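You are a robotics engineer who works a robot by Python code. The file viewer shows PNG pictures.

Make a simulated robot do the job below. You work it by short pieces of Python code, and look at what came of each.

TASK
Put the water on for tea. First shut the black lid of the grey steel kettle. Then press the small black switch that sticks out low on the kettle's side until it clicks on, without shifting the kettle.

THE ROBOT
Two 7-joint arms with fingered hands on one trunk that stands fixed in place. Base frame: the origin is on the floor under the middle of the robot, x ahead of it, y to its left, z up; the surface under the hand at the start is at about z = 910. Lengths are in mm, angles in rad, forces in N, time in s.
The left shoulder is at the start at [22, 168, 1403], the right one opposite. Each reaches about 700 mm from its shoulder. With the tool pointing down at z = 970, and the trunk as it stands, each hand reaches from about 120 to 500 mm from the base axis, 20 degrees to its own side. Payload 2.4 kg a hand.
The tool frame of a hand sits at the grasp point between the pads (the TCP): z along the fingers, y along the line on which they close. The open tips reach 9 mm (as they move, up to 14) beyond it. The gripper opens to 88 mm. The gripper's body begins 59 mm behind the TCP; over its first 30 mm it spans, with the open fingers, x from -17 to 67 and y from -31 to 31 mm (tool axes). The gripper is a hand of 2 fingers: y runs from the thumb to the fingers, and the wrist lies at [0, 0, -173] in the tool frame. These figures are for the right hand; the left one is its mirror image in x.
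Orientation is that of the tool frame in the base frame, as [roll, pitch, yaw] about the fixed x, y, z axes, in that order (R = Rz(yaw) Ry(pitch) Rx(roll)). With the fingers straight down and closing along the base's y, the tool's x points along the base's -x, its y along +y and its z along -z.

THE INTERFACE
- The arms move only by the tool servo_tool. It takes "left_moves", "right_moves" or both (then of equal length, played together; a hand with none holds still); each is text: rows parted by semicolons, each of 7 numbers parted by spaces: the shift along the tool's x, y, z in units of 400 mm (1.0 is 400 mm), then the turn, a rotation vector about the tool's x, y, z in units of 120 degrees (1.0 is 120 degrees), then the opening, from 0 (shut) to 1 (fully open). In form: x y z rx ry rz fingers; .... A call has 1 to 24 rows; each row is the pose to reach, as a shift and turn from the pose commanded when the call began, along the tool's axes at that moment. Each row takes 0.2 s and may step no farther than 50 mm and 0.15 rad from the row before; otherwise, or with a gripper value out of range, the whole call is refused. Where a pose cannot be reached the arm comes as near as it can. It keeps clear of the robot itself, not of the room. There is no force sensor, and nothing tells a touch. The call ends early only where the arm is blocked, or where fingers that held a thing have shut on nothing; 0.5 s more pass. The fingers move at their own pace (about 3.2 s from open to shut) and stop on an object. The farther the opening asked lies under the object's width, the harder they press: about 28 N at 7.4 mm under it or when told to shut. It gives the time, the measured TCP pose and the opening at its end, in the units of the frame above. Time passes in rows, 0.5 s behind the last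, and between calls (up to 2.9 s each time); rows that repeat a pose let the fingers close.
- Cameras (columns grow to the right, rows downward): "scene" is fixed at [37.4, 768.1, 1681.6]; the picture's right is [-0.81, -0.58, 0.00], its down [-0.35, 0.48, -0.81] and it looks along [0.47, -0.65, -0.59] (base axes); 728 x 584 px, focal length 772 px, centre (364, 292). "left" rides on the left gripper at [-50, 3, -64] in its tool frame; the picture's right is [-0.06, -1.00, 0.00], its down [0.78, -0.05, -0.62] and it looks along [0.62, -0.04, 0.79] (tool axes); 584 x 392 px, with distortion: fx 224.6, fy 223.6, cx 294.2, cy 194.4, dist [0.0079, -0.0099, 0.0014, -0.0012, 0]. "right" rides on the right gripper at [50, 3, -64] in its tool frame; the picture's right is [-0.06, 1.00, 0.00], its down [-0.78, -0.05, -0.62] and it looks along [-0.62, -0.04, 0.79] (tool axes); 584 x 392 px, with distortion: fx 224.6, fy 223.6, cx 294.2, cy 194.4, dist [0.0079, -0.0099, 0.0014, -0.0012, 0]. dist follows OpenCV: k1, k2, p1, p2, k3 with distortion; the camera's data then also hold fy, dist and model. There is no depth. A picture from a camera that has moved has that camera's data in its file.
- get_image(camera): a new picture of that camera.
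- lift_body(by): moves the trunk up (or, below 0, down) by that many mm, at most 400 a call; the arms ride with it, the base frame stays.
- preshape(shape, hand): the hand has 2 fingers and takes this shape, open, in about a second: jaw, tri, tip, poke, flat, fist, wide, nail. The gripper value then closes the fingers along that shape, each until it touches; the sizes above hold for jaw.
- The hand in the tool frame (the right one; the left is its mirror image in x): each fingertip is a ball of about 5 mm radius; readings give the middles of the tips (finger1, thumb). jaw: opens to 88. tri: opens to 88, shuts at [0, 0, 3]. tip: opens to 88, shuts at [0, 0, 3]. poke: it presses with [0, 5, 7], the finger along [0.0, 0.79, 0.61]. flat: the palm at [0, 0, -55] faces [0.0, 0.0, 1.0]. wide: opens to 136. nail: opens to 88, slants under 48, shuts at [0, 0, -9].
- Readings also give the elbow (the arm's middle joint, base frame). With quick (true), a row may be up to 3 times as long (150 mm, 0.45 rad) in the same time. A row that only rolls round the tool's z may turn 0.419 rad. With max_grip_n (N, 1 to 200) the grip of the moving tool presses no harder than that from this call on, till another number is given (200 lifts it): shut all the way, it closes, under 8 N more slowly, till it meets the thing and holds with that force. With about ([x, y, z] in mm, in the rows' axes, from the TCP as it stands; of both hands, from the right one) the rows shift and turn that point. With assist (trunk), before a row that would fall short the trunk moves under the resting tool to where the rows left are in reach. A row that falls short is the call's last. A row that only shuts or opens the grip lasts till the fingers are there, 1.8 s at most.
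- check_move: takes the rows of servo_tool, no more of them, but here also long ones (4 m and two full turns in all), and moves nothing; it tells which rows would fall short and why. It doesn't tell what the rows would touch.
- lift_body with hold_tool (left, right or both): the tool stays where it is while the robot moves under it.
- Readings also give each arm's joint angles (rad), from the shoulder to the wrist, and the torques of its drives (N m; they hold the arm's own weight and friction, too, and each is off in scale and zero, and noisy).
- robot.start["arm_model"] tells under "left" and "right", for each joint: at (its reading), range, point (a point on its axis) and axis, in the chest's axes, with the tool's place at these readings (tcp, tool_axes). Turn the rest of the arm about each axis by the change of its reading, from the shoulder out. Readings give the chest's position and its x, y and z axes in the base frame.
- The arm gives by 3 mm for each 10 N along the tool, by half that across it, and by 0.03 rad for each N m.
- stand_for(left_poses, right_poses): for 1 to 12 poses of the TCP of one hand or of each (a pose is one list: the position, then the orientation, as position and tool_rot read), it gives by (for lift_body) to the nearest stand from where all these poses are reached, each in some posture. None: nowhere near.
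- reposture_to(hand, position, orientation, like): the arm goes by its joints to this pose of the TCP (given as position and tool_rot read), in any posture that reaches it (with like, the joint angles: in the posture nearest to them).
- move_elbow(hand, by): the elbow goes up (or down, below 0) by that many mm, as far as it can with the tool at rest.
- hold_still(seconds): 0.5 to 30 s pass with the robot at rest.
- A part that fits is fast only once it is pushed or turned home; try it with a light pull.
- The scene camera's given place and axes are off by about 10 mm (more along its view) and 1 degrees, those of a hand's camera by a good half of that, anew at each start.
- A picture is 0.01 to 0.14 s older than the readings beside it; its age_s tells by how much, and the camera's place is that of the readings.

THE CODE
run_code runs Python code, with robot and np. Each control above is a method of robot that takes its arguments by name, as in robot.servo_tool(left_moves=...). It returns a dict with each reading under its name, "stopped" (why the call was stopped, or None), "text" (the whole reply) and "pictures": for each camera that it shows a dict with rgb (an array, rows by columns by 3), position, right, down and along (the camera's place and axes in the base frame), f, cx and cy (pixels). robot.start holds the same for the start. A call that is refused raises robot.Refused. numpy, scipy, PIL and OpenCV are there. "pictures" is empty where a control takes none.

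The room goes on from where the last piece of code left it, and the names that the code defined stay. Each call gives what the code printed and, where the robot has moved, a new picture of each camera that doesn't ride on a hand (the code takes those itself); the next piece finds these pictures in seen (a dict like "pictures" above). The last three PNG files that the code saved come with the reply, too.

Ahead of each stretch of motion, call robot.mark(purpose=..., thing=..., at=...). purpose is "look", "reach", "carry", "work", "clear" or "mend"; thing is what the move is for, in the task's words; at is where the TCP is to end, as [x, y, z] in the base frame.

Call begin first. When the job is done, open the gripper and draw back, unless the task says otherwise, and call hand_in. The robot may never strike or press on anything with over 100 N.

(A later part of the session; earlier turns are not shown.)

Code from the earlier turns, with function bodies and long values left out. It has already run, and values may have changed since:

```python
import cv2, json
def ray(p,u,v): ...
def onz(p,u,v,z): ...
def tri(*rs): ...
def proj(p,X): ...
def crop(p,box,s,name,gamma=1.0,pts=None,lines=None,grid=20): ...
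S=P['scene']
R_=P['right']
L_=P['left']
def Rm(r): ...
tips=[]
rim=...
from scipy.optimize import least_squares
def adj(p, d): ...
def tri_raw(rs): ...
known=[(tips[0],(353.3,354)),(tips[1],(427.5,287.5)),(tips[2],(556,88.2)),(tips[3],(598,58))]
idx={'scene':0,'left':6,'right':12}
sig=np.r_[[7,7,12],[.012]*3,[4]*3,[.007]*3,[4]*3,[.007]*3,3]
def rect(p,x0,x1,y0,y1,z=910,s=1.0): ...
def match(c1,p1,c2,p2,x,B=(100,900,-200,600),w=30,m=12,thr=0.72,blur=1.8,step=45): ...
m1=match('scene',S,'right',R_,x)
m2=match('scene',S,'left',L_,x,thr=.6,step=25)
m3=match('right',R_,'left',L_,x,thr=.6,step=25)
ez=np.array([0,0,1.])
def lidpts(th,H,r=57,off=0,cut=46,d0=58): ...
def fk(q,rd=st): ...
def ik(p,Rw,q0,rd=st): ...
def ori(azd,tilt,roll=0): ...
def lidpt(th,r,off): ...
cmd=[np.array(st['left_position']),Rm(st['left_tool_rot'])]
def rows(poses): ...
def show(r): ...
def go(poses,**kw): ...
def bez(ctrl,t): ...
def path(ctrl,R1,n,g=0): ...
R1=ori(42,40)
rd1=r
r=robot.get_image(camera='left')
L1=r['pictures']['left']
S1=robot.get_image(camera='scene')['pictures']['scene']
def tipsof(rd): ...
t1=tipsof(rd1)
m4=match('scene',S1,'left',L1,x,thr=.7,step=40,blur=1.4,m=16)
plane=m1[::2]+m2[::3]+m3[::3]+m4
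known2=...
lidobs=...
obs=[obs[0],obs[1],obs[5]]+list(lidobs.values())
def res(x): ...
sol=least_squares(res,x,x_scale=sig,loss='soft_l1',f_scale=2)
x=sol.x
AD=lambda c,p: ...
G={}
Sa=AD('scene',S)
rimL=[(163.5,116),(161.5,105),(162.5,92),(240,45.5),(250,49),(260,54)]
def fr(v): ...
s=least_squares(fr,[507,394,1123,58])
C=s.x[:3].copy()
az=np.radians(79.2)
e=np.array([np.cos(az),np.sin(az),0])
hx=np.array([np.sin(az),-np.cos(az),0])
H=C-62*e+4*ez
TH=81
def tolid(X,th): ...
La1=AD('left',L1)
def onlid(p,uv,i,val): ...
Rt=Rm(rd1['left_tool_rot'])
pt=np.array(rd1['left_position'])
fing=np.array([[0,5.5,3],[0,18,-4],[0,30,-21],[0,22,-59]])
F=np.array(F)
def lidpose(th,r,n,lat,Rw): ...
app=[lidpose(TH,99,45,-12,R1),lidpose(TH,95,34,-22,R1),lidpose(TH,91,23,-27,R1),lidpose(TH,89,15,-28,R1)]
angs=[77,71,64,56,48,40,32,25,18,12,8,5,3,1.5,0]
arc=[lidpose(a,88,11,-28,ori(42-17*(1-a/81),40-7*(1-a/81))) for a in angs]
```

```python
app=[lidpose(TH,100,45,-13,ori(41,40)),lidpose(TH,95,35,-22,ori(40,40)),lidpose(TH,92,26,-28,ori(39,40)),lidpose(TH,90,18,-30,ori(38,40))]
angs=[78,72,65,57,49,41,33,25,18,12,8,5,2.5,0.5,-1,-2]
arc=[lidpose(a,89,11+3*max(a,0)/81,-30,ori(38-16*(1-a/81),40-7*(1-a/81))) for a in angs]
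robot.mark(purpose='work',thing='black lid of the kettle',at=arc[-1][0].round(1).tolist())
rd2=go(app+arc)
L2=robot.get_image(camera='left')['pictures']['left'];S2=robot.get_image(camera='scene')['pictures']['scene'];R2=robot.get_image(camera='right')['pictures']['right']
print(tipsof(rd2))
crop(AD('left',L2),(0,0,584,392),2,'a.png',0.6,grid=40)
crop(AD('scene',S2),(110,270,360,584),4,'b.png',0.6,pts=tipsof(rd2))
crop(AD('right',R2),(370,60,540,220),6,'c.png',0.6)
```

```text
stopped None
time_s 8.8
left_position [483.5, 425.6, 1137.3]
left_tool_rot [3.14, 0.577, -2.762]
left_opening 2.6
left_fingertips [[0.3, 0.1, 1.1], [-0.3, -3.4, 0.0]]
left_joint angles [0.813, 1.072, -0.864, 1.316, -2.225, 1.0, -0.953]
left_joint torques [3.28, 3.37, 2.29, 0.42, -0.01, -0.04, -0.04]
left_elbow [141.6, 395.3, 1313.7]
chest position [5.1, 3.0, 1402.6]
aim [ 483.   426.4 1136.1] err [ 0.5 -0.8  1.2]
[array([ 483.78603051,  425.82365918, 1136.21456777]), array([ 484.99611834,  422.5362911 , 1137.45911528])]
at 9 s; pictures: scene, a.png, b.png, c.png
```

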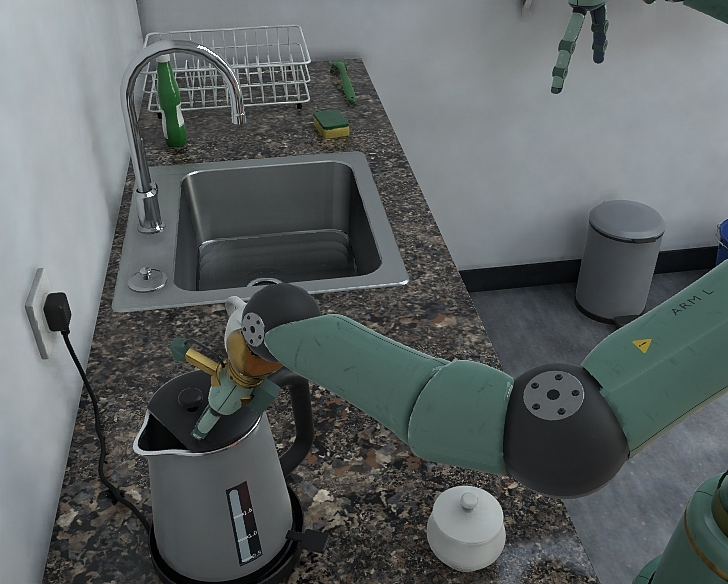

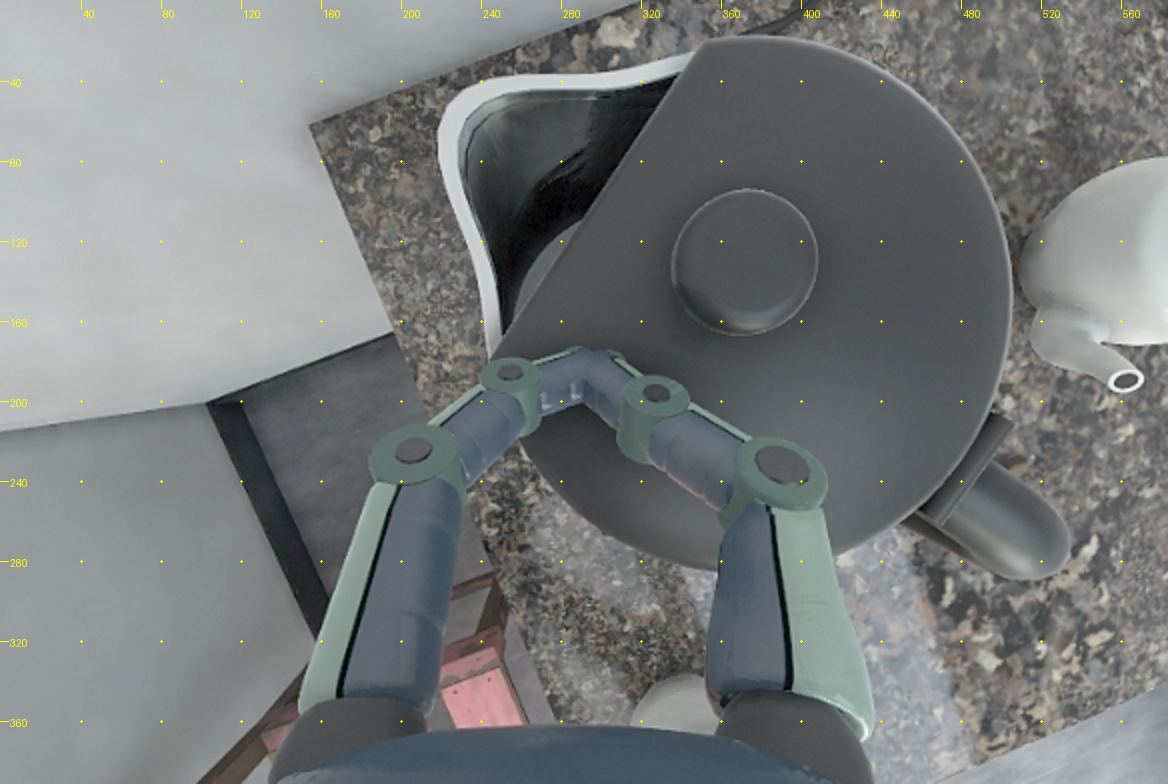

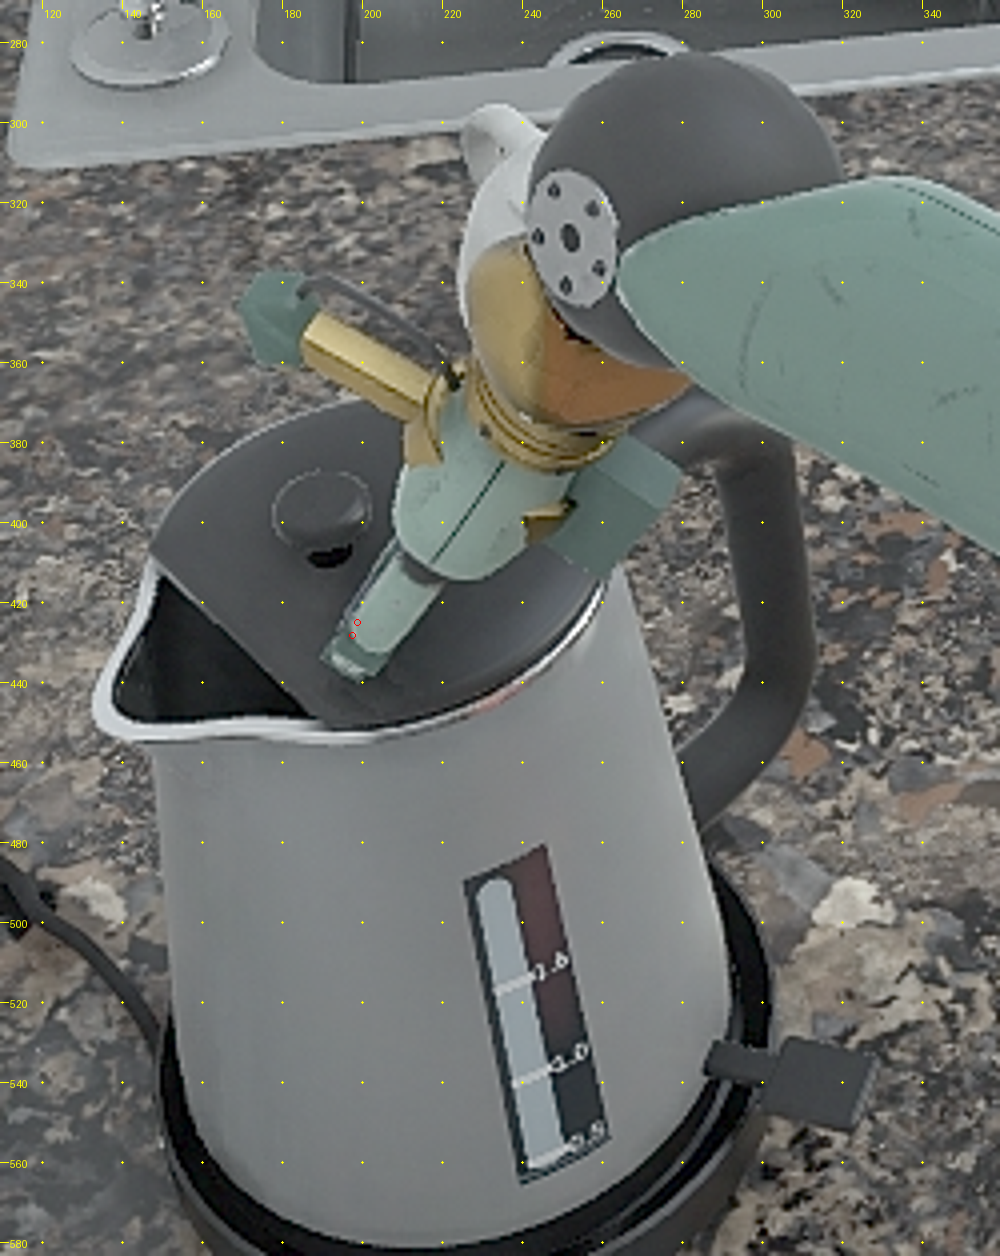

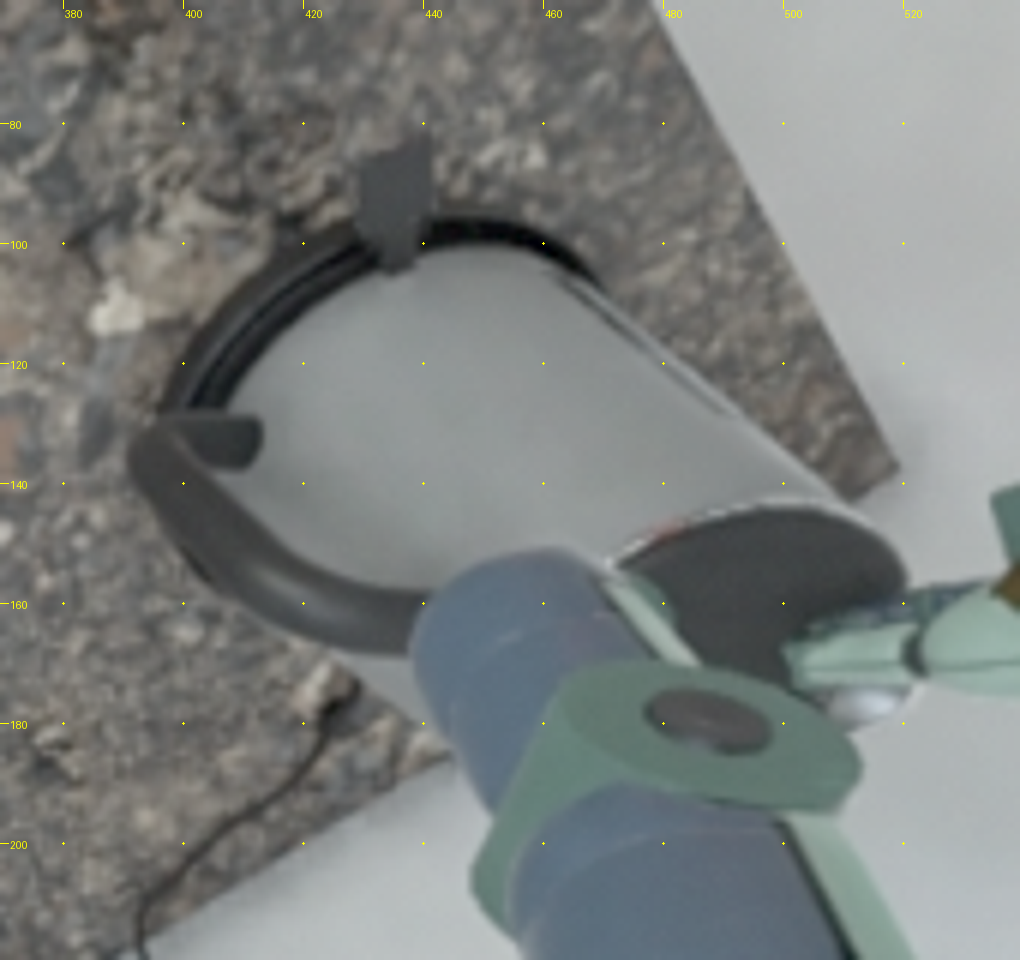

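```python
La2=AD('left',L2)
for k,a,b in [('A',(147.3,408),(352,20)),('B',(193,451),(245,177)),('knob',(189.5,397.3),(371.5,130.5)),('spout',(136,449.5),(229,52))]:
    X,er=tri(ray(Sa,*a),ray(La2,*b));print(k,X,er,tolid(X,0).round(1))
print('hinge',[tolid(onz(La2,*uv,1123),0).round(1) for uv in [(499.5,209),(465,259)]])
crop(Sa|{'rgb':S2['rgb']},(125,355,285,475),8,'a.png',0.55)
crop(Sa|{'rgb':S2['rgb']},(270,510,345,570),14,'b.png',0.5,grid=10)
crop(AD('right',R2),(415,70,455,112),22,'c.png',0.5,grid=10)
```

```text
A [ 553.4  430.3 1128.4] [0.5, 0.5] [ 37.  105.5   2.7]
B [ 476.5  443.8 1124.7] [1.9, 1.9] [-41.  104.4  -1. ]
knob [ 510.2  409.3 1150.1] [0.6, 0.6] [-1.5 76.8 24.4]
spout [ 523.2  472.1 1123.1] [0.4, 0.4] [ -0.5 140.9  -2.6]
hinge [array([15.3,  0.6, -2.7]), array([-13.1,  -0.7,  -2.7])]
at 9 s; pictures: a.png, b.png, c.png
```

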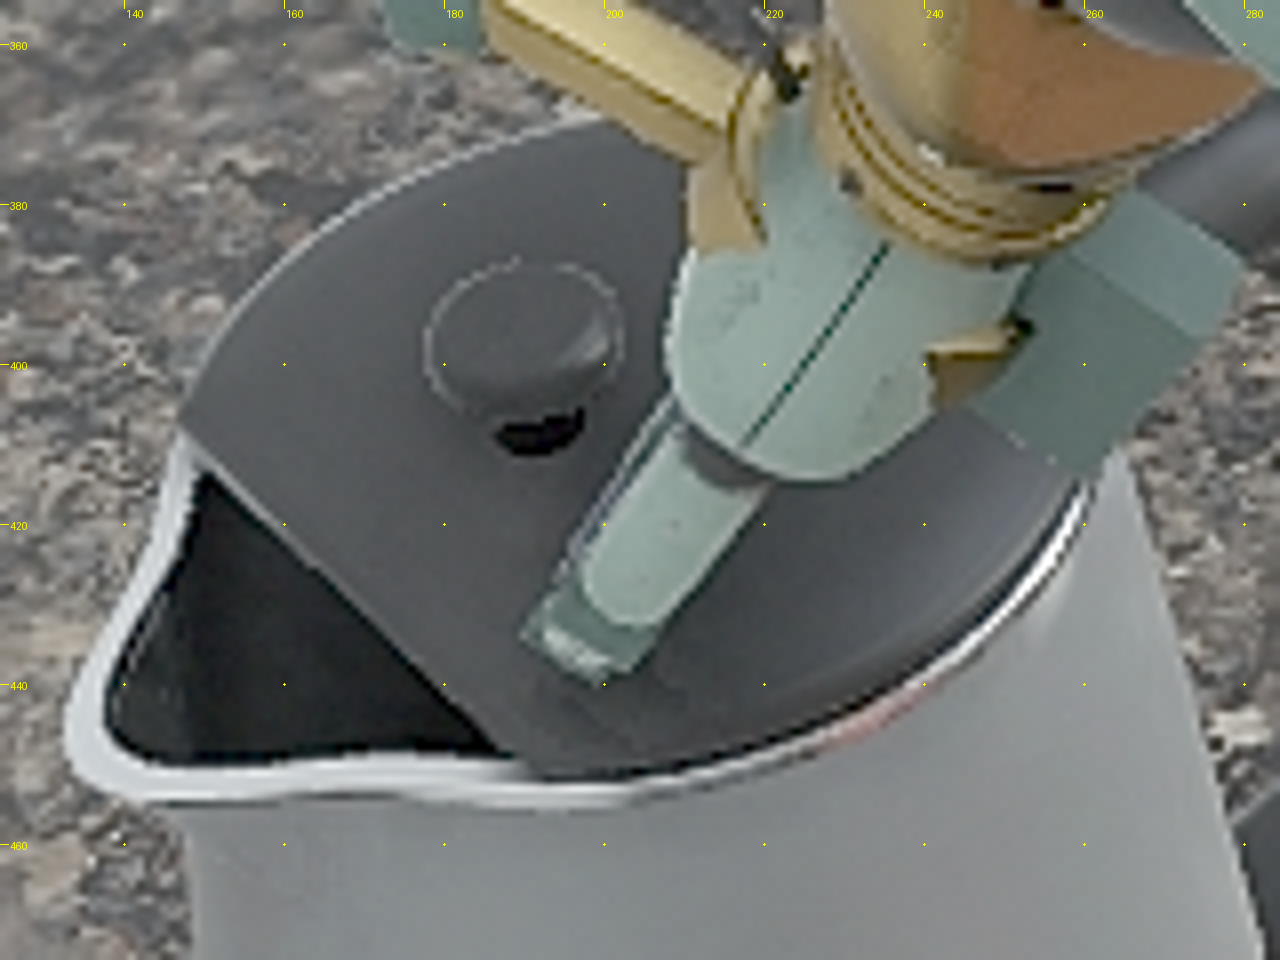

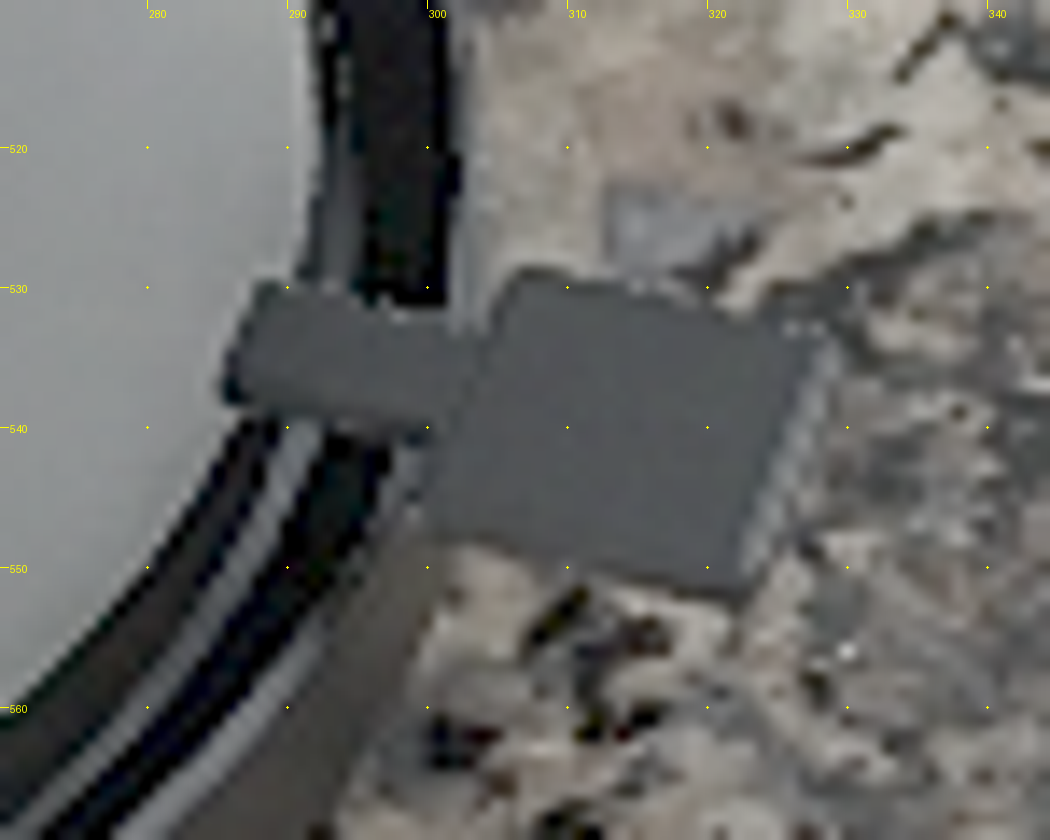

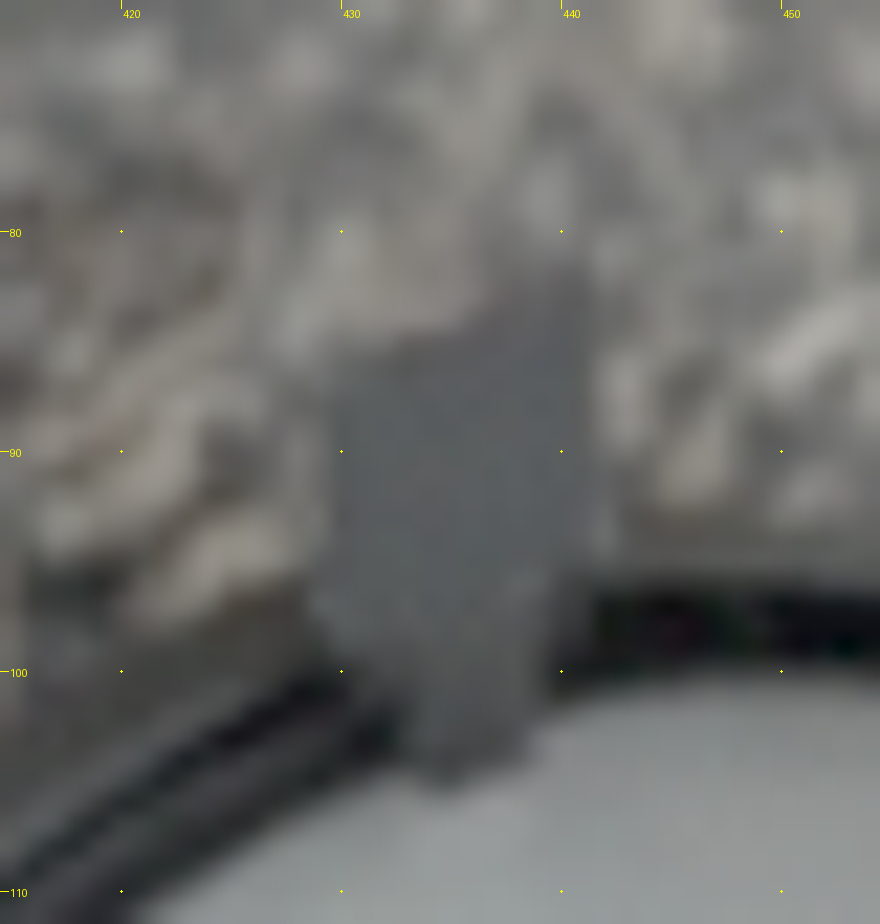

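```python
p0=cmd[0].copy();ps=[(p0-ez*d,cmd[1],0) for d in (2,4)]
robot.mark(purpose='work',thing='black lid of the kettle',at=ps[-1][0].round(1).tolist())
rd3=go(ps)
L3=robot.get_image(camera='left')['pictures']['left'];S3=robot.get_image(camera='scene')['pictures']['scene']
print(tipsof(rd3))
crop(AD('left',L3),(0,0,584,392),2,'a.png',0.6,grid=40)
crop(AD('scene',S3),(125,355,285,475),8,'b.png',0.55)
def shift(a,b,box):
    g=lambda p:cv2.cvtColor(p['rgb'],cv2.COLOR_RGB2GRAY).astype(np.float32)[box[1]:box[3],box[0]:box[2]]
    try:
        cc,W=cv2.findTransformECC(g(a),g(b),np.eye(2,3,dtype=np.float32),cv2.MOTION_TRANSLATION,(3,100,1e-5),None,3);return round(cc,3),W[:,2].round(2)
    except Exception as ex: return 'fail'
print('lid edge',shift(S2,S3,(145,402,185,440)),'knob',shift(S2,S3,(174,384,196,414)),'gauge',shift(S,S3,(220,475,268,570)))
```

```text
stopped None
time_s 9.8
left_position [481.0, 425.1, 1138.4]
left_tool_rot [-3.141, 0.58, -2.761]
left_opening 2.6
left_fingertips [[-0.1, 1.5, 1.1], [0.8, -6.1, 1.1]]
left_joint angles [0.812, 1.07, -0.862, 1.314, -2.227, 0.995, -0.951]
left_joint torques [0.56, 1.6, -0.9, -0.46, 0.5, 0.71, -0.07]
left_elbow [141.6, 395.3, 1313.7]
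chest position [4.6, 0.9, 1403.2]
aim [ 483.   426.4 1132.1] err [-2.  -1.3  6.3]
[array([ 481.08084012,  426.7472469 , 1137.53395004]), array([ 483.20277746,  419.41050261, 1137.04449607])]
lid edge (0.998, array([-0.03, -0.01], dtype=float32)) knob (0.989, array([-0.07,  0.12], dtype=float32)) gauge (0.999, array([0.  , 0.11], dtype=float32))
at 10 s; pictures: scene, a.png, b.png
```

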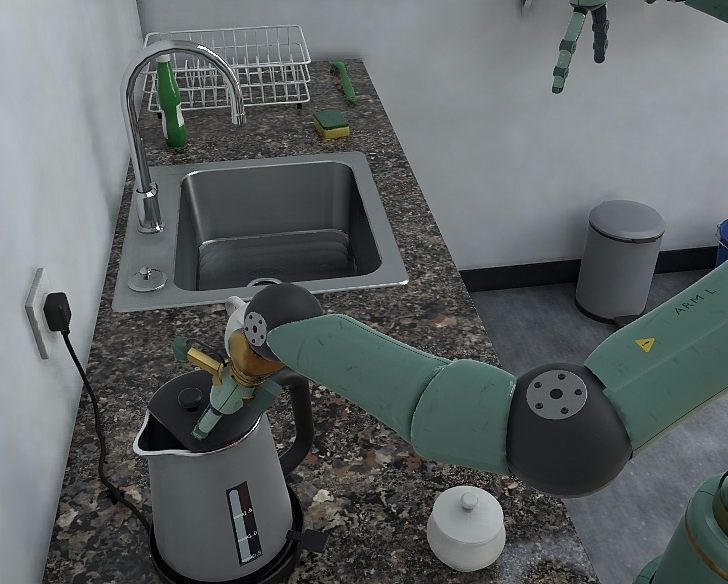

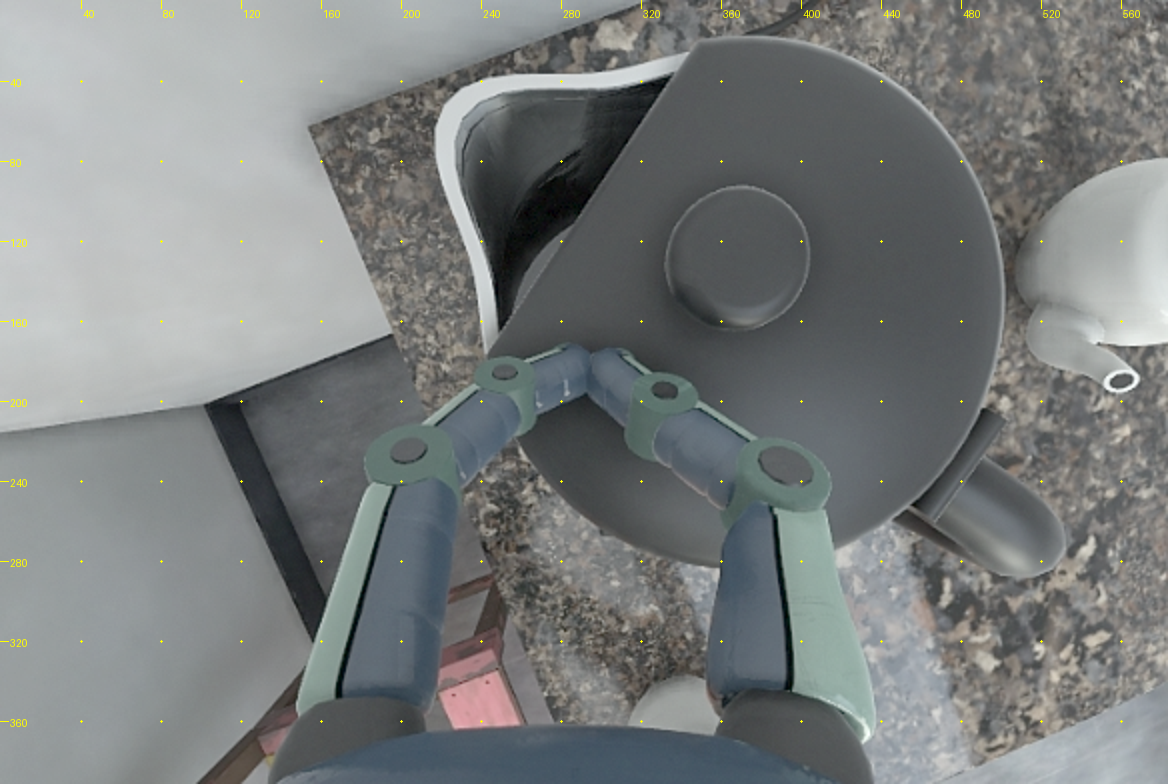

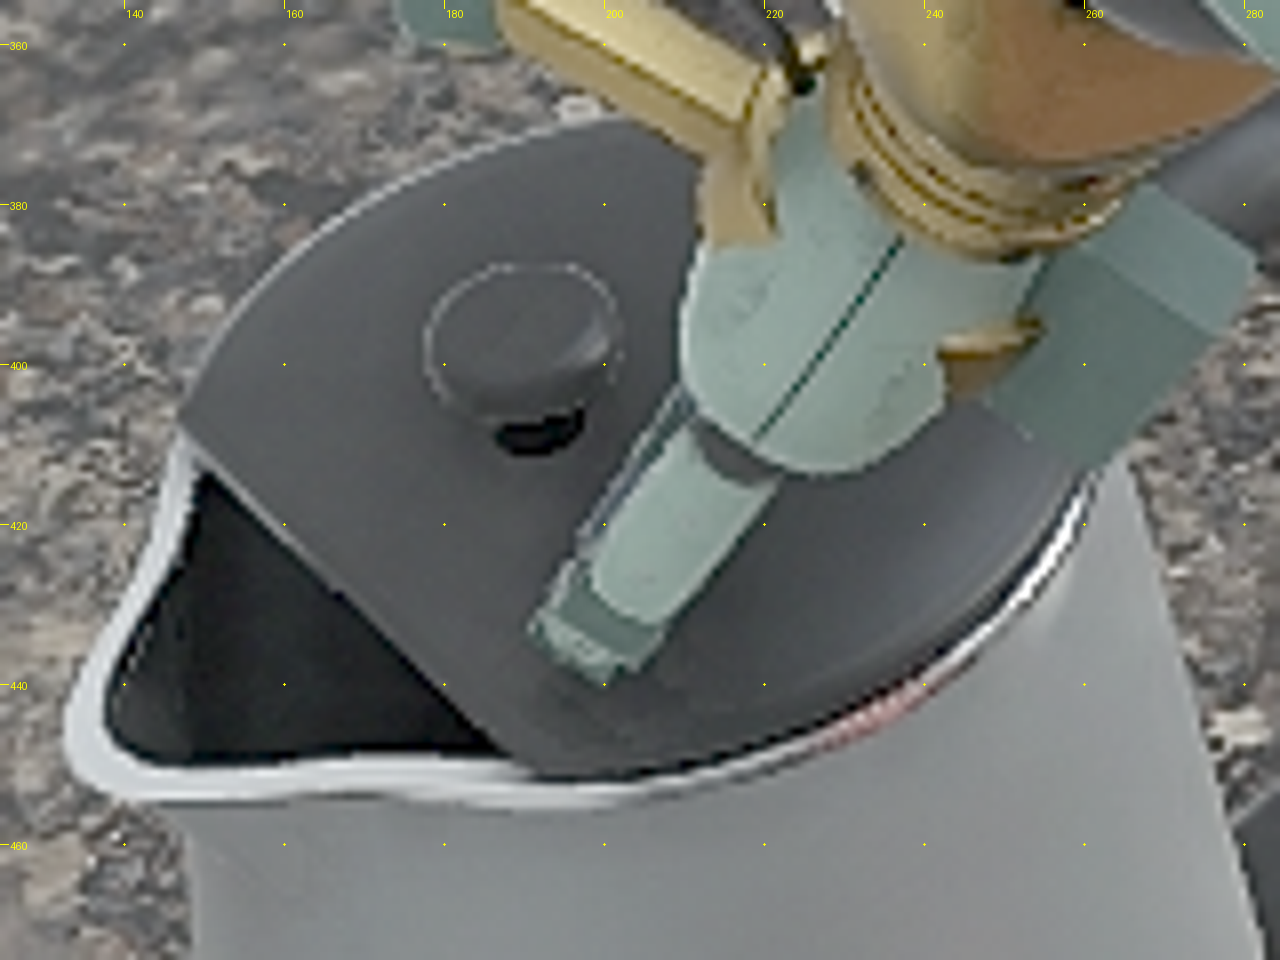

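```python
Ra2=AD('right',R2)
cs=[((306.3,528.7),(428.5,99.5)),((328.3,533.8),(429.5,86)),((322,552),(441,81.5)),((299.5,547),(441,95))]
for a,b in cs: print(tri(ray(Sa,*a),ray(Ra2,*b)))
PD=tri(ray(Sa,314,540.3),ray(Ra2,435,90.5))[0];print(PD,np.degrees(np.arctan2(*(C-PD)[[1,0]])),np.linalg.norm((C-PD)[:2]))
w=(PD-C)*[1,1,0];w/=np.linalg.norm(w)
R3=ori(20,40);p3=PD+w*3+ez*38
ps=path([cmd[0]+[-5,-5,55],np.array([395,358,1215.]),np.array([390,352,1130.]),p3],R3,14)
q=np.array(rd3['left_joint angles'])
body=np.array([[a,b,c] for a in(-67,-40,17) for b in(-31,0,31) for c in(-59,-90)]+list(F))
def kdist(X):
    rr=np.hypot(*(X-C)[:2]);top=1135
    rad=np.interp(X[2],[930,1122],[82,61])
    return np.hypot(max(rr-rad,0),max(X[2]-top,0))
pp=cmd[0]
for p,Rw,g in ps+[(PD-ez*12,R3,0)]:
    q,er=ik(p,Rw,q);J=fk(q)[2]
    print(p.round(),round(np.linalg.norm(p-pp)),q.round(2),round(er,1),'elb',J[3].round(),'wr',J[5].round(),'kettle gap',round(min(kdist(p+Rw@b) for b in body)));pp=p
print(robot.check_move(left_moves=rows(ps+[(PD-ez*12,R3,0)]))['text'])
```

```text
(array([423.5, 349. , 947.3]), [0.1, 0.1])
(array([395.4, 341.8, 950.5]), [1.5, 1.5])
(array([387.5, 364.2, 949.5]), [0.9, 0.9])
(array([414.3, 373.1, 948.6]), [0.9, 0.9])
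[405.  357.1 949. ] 19.798662972903998 110.40847805709481
[ 482.  425. 1140.] 8 [ 0.82  1.05 -0.86  1.28 -2.22  1.   -0.98] 0.0 elb [ 144.  393. 1313.] wr [ 394.  391. 1285.] kettle gap 2
[ 478.  422. 1150.] 11 [ 0.82  1.08 -0.86  1.34 -2.22  1.02 -0.95] 0.0 elb [ 140.  397. 1317.] wr [ 389.  387. 1294.] kettle gap 12
[ 471.  417. 1161.] 14 [ 0.81  1.12 -0.85  1.42 -2.22  1.04 -0.91] 0.0 elb [ 132.  403. 1322.] wr [ 381.  382. 1304.] kettle gap 23
[ 461.  409. 1170.] 16 [ 0.79  1.17 -0.85  1.53 -2.23  1.06 -0.84] 0.0 elb [ 122.  409. 1329.] wr [ 369.  373. 1313.] kettle gap 33
[ 448.  398. 1176.] 18 [ 0.76  1.23 -0.84  1.64 -2.25  1.07 -0.76] 0.0 elb [ 110.  416. 1335.] wr [ 355.  362. 1318.] kettle gap 38
[ 434.  387. 1175.] 18 [ 0.72  1.28 -0.85  1.74 -2.28  1.07 -0.67] 0.0 elb [  99.  421. 1341.] wr [ 339.  351. 1316.] kettle gap 40
[ 420.  376. 1167.] 19 [ 0.67  1.31 -0.86  1.83 -2.34  1.04 -0.58] 0.0 elb [  91.  424. 1344.] wr [ 324.  340. 1307.] kettle gap 40
[ 410.  368. 1151.] 21 [ 0.61  1.32 -0.88  1.88 -2.42  1.01 -0.49] 0.0 elb [  85.  425. 1342.] wr [ 312.  331. 1289.] kettle gap 42
[ 403.  361. 1127.] 26 [ 0.55  1.31 -0.9   1.88 -2.52  0.97 -0.42] 0.0 elb [  83.  423. 1334.] wr [ 303.  324. 1264.] kettle gap 48
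[ 399.  357. 1097.] 30 [ 0.49  1.26 -0.93  1.84 -2.62  0.91 -0.35] 0.0 elb [  84.  419. 1320.] wr [ 298.  320. 1233.] kettle gap 50
[ 398.  356. 1065.] 32 [ 0.45  1.2  -0.95  1.77 -2.72  0.86 -0.31] 0.0 elb [  87.  412. 1302.] wr [ 296.  318. 1200.] kettle gap 45
[ 399.  355. 1033.] 32 [ 0.41  1.12 -0.96  1.66 -2.81  0.79 -0.28] 0.0 elb [  90.  402. 1284.] wr [ 296.  317. 1167.] kettle gap 41
[ 401.  356. 1006.] 27 [ 0.3   1.02 -0.83  1.55 -2.86  0.75 -0.36] 0.3 elb [  86.  387. 1256.] wr [ 297.  318. 1140.] kettle gap 37
[402. 356. 987.] 19 [ 0.14  0.84 -0.5   1.46 -2.86  0.74 -0.64] 2.7 elb [  70.  360. 1217.] wr [ 299.  320. 1121.] kettle gap 34
[405. 357. 937.] 50 [ 0.12  0.56 -0.23  1.19 -2.86  0.6  -1.04] 6.2 elb [  73.  306. 1175.] wr [ 301.  326. 1071.] kettle gap 25
left hand would fall short: row 14, 15 (row 14: joint 5 at its end (1 is at the shoulder); short by 17.0 mm and 0.0 rad; another posture of the arm reaches the last pose; with assist the robot looks for a place from which the rows are in reach)
left fingertips at the last pose, as now bent (base frame): [[404.0, 358.0, 937.0], [406.0, 350.0, 937.0]]
at 10 s; pictures: scene
```

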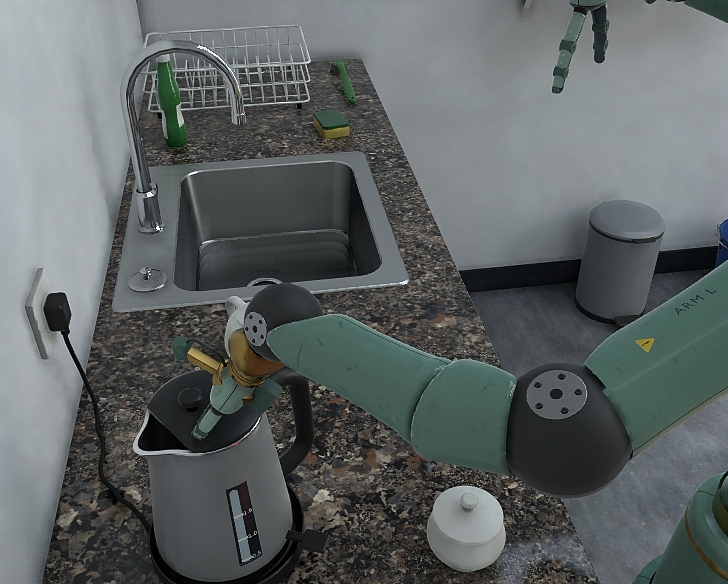

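```python
def plan(o):
    R3=ori(*o)
    return R3,path([cmd[0]+[-5,-5,45],np.array([390,358,1205.]),np.array([390,352,1130.]),p3],R3,13)
for o in [(20,33,0),(10,33,0),(0,35,0),(-10,35,0),(5,30,0),(5,38,0),(5,33,-12)]:
    R3,ps=plan(o);q=np.array(rd3['left_joint angles']);gaps=[]
    full=ps+[(PD+w*3+ez*10,R3,0),(PD+w*3-ez*14,R3,0)]
    for p,Rw,g in full:
        q,er=ik(p,Rw,q);gaps.append(round(min(kdist(p+Rw@b) for b in body)))
    J=fk(q)[2];print(o,q.round(2),round(er,1),J[3].round(),J[5].round(),gaps)
    print('   ',robot.check_move(left_moves=rows(full))['text'].split('\n')[0])
```

```text
(20, 33, 0) [ 0.44  0.86 -1.02  1.18 -2.72  0.58 -0.47] 0.0 [ 117.  357. 1232.] [ 314.  324. 1080.] [1, 11, 20, 29, 32, 35, 39, 47, 51, 40, 32, 27, 23, 20, 17]
    every row is in reach
(10, 33, 0) [ 0.45  0.89 -1.05  1.16 -2.56  0.46 -0.74] 0.0 [ 115.  362. 1238.] [ 309.  340. 1080.] [1, 11, 20, 29, 32, 36, 40, 47, 51, 40, 32, 26, 22, 19, 16]
    every row is in reach
(0, 35, 0) [ 0.47  0.91 -1.12  1.12 -2.35  0.3  -1.05] 0.0 [ 116.  367. 1244.] [ 303.  356. 1077.] [1, 11, 20, 29, 32, 36, 40, 47, 50, 39, 30, 24, 20, 17, 14]
    every row is in reach
(-10, 35, 0) [ 0.49  0.91 -1.13  1.04 -1.75  0.26 -1.78] 0.1 [ 118.  367. 1245.] [ 304.  373. 1077.] [1, 11, 20, 29, 32, 36, 39, 46, 50, 35, 25, 20, 15, 12, 9]
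    every row is in reach
(5, 30, 0) [ 0.49  0.89 -1.08  1.12 -2.33  0.45 -1.02] 0.0 [ 120.  363. 1242.] [ 316.  349. 1085.] [1, 11, 20, 29, 32, 36, 40, 47, 51, 35, 25, 19, 15, 12, 9]
    every row is in reach
(5, 38, 0) [ 0.41  0.9  -1.04  1.15 -2.67  0.32 -0.71] 0.0 [ 107.  364. 1236.] [ 296.  347. 1071.] [1, 11, 21, 29, 32, 36, 40, 47, 50, 44, 36, 31, 27, 24, 21]
    every row is in reach
(5, 33, -12) [ 0.45  0.89 -1.04  1.14 -2.43  0.41 -0.73] 0.0 [ 114.  364. 1239.] [ 308.  348. 1080.] [1, 10, 20, 28, 33, 36, 40, 47, 51, 39, 31, 26, 22, 19, 16]
    every row is in reach
at 10 s; pictures: scene
```

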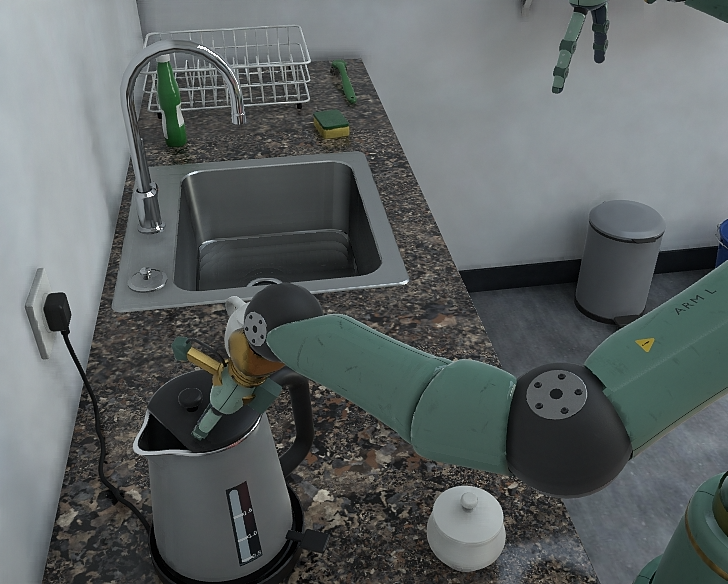

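```python
R3,ps=plan((13,33,0))
robot.mark(purpose='reach',thing='small black switch of the kettle',at=p3.round(1).tolist())
rd4=go(ps)
L4=robot.get_image(camera='left')['pictures']['left'];S4=robot.get_image(camera='scene')['pictures']['scene'];R4=robot.get_image(camera='right')['pictures']['right']
print(tipsof(rd4))
PC=[tri(ray(Sa,*a),ray(Ra2,*b))[0] for a,b in cs]
crop(AD('left',L4),(170,70,430,290),5,'a.png',0.55,pts=PC+[PD])
crop(AD('scene',S4),(110,350,400,584),4,'b.png',0.6,pts=tipsof(rd4))
print('lid edge',shift(S3,S4,(145,402,185,440)),'knob',shift(S3,S4,(174,384,196,414)),'gauge',shift(S,S4,(220,475,268,570)))
```

```text
stopped stopped in row 4 (left hand): the held thing left the tool; the commanded pose is now the measured one
time_s 11.0
left_position [459.9, 408.4, 1163.3]
left_tool_rot [-3.14, 0.576, -2.797]
left_opening 0.0
left_fingertips [[0.5, 3.4, 4.4], [-0.2, -1.5, 1.3]]
left_joint angles [0.784, 1.182, -0.846, 1.531, -2.201, 1.059, -0.874]
left_joint torques [3.55, 4.26, 3.25, 1.06, 0.02, -0.19, 0.02]
left_elbow [120.8, 409.5, 1328.1]
chest position [5.4, 1.4, 1403.4]
time_s: 11.0
left_position: [459.9, 408.4, 1163.3]
left_tool_rot: [-3.14, 0.576, -2.797]
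left_opening: 0.0
left_shape: jaw
left_fingertips: [[0.5, 3.4, 4.4], [-0.2, -1.5, 1.3]]
left_joint angles: [0.784, 1.182, -0.846, 1.531, -2.201, 1.059, -0.874]
left_joint torques: [3.55, 4.26, 3.25, 1.06, 0.02, -0.19, 0.02]
left_elbow: [120.8, 409.5, 1328.1]
right_position: [297.6, 52.6, 1420.6]
right_tool_rot: [-3.138, -0.002, 3.142]
right_opening: 88.2
right_shape: jaw
right_fingertips: [[0.2, 48.5, 3.9], [0.1, -50.0, 2.8]]
right_joint angles: [1.829, 0.112, -1.129, 1.621, 1.871, -2.012, 0.061]
right_joint torques: [7.67, 0.66, 1.58, -1.39, -0.02, 0.05, 0.07]
right_elbow: [282.1, -172.0, 1478.5]
left joints allow a turn about the tool's z of: [2.094, -4.538]
trunk travel left (down, up): [-631.0, 219.0]
chest position: [5.4, 1.4, 1403.4]
chest axes: [[0.9999, -0.0001, -0.0105], [0.0, 1.0, -0.0017], [0.0105, 0.0017, 0.9999]]
stopped in row 4 (left hand): the held thing left the tool; the commanded pose is now the measured one
aim [402.2 356.1 987. ] err [ 57.7  52.3 176.3]
[array([ 460.61758122,  412.2624583 , 1159.33307512]), array([ 461.23051276,  407.28165221, 1162.32069718])]
lid edge (0.998, array([ 0.02, -0.02], dtype=float32)) knob (0.992, array([ 0.05, -0.06], dtype=float32)) gauge (1.0, array([0.01, 0.01], dtype=float32))
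at 11 s; pictures: scene, a.png, b.png
```

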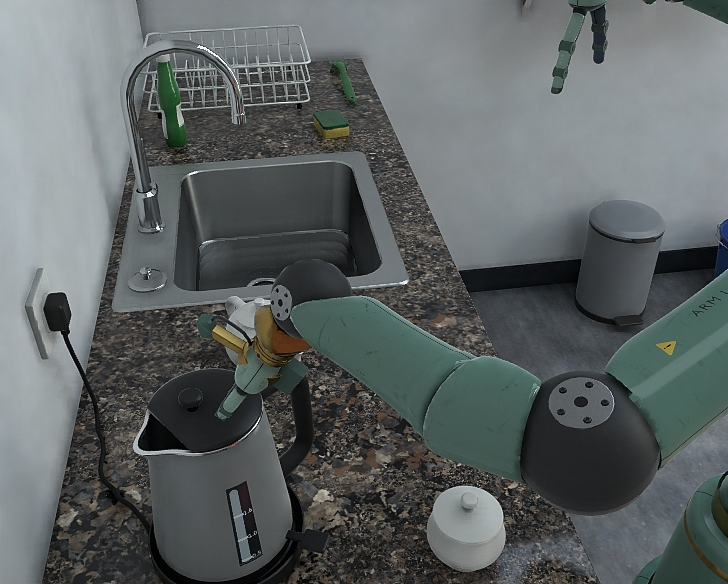

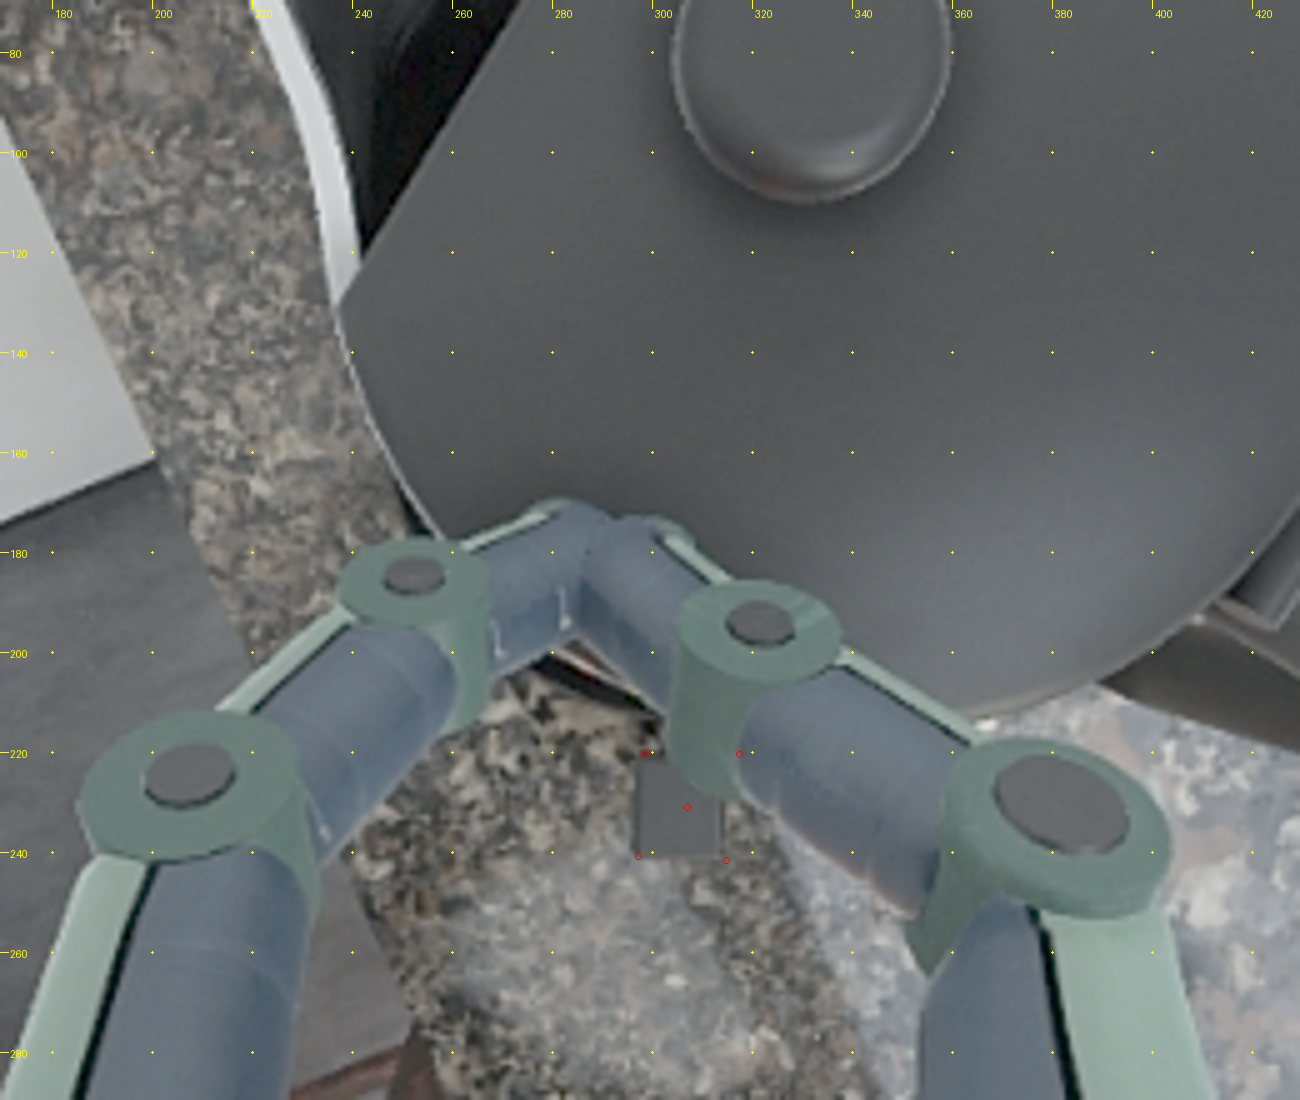

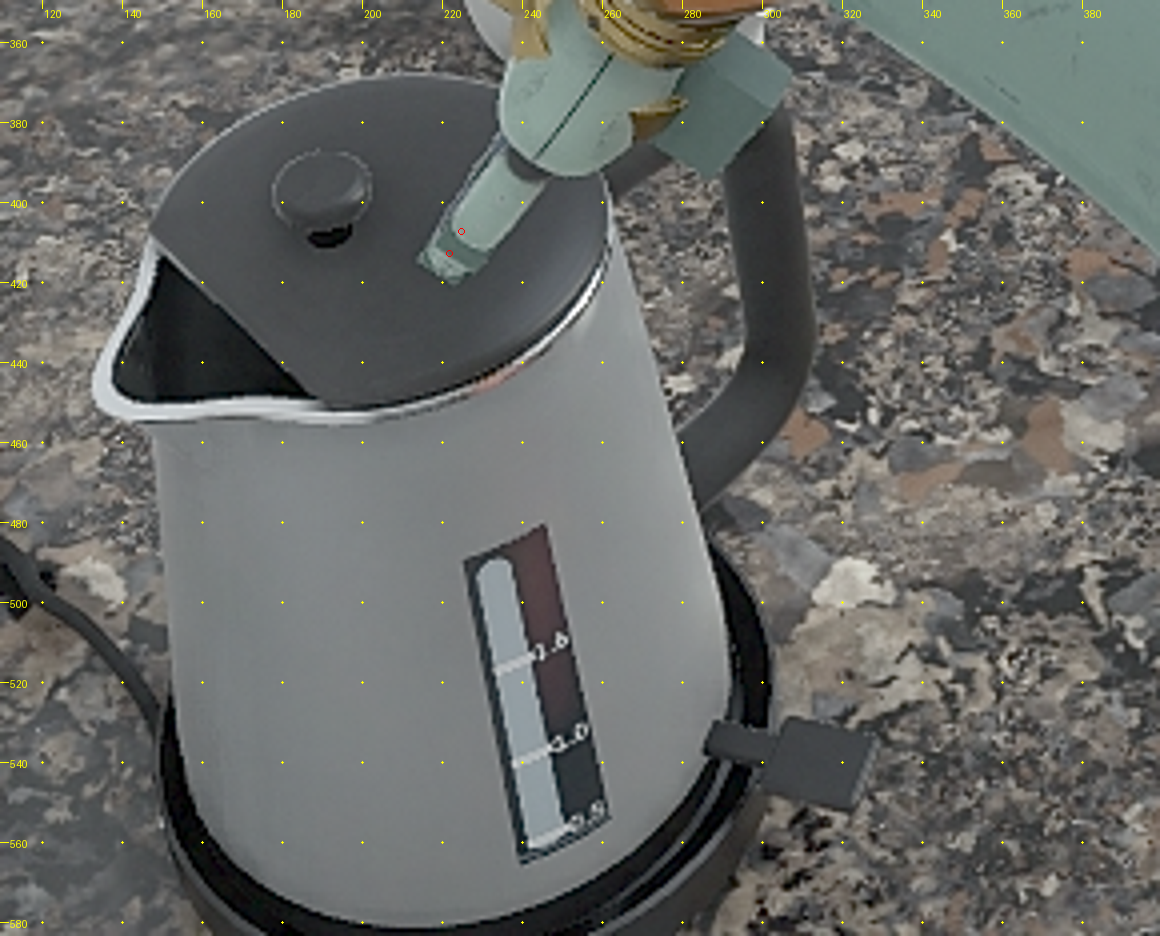

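```python
p3=PD+w*3+ez*30
ps=path([np.array([392,358,1168.]),np.array([392,352,1120.]),p3],R3,9)
pp=cmd[0]
for p,Rw,g in ps:
    gap=min(kdist(p+Rw@b) for b in body);print(p.round(),round(np.linalg.norm(p-pp)),round(gap));assert gap>15 and np.linalg.norm(p-pp)<50;pp=p
ck=robot.check_move(left_moves=rows(ps+[(PD+w*3-ez*14,R3,0)]))['text'];print(ck);assert ck.startswith('every')
robot.mark(purpose='reach',thing='small black switch of the kettle',at=p3.round(1).tolist())
rd5=go(ps)
L5=robot.get_image(camera='left')['pictures']['left'];S5=robot.get_image(camera='scene')['pictures']['scene'];R5=robot.get_image(camera='right')['pictures']['right']
print(tipsof(rd5))
crop(AD('left',L5),(170,70,430,290),5,'a.png',0.55,pts=PC+[PD,[*rd5['left_position'][:2],949]])
crop(AD('scene',S5),(110,350,400,584),4,'b.png',0.6,pts=tipsof(rd5))
```

```text
[ 448.  400. 1164.] 15 26
[ 432.  387. 1161.] 20 27
[ 417.  375. 1154.] 21 35
[ 406.  365. 1137.] 22 45
[ 399.  359. 1112.] 27 51
[ 397.  356. 1078.] 34 44
[ 398.  355. 1040.] 38 32
[ 400.  355. 1004.] 36 27
[402. 356. 979.] 25 22
every row is in reach
left fingertips at the last pose, as now bent (base frame): [[404.0, 359.0, 931.0], [404.0, 354.0, 934.0]]
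stopped None
time_s 13.4
left_position [401.9, 353.7, 978.1]
left_tool_rot [-3.138, 0.576, -2.912]
left_opening 0.3
left_fingertips [[0.2, 1.7, 3.1], [-0.5, -5.0, 2.2]]
left_joint angles [0.426, 1.011, -0.991, 1.419, -2.611, 0.63, -0.602]
left_joint torques [2.94, 4.68, 2.59, 1.3, -0.02, -0.03, 0.02]
left_elbow [101.9, 385.8, 1259.2]
chest position [5.2, 1.2, 1403.4]
aim [402.2 356.1 979. ] err [-0.3 -2.4 -0.9]
[array([402.99973123, 355.69138521, 975.38615105]), array([404.60531983, 349.18944692, 976.54238788])]
at 13 s; pictures: scene, a.png, b.png
```

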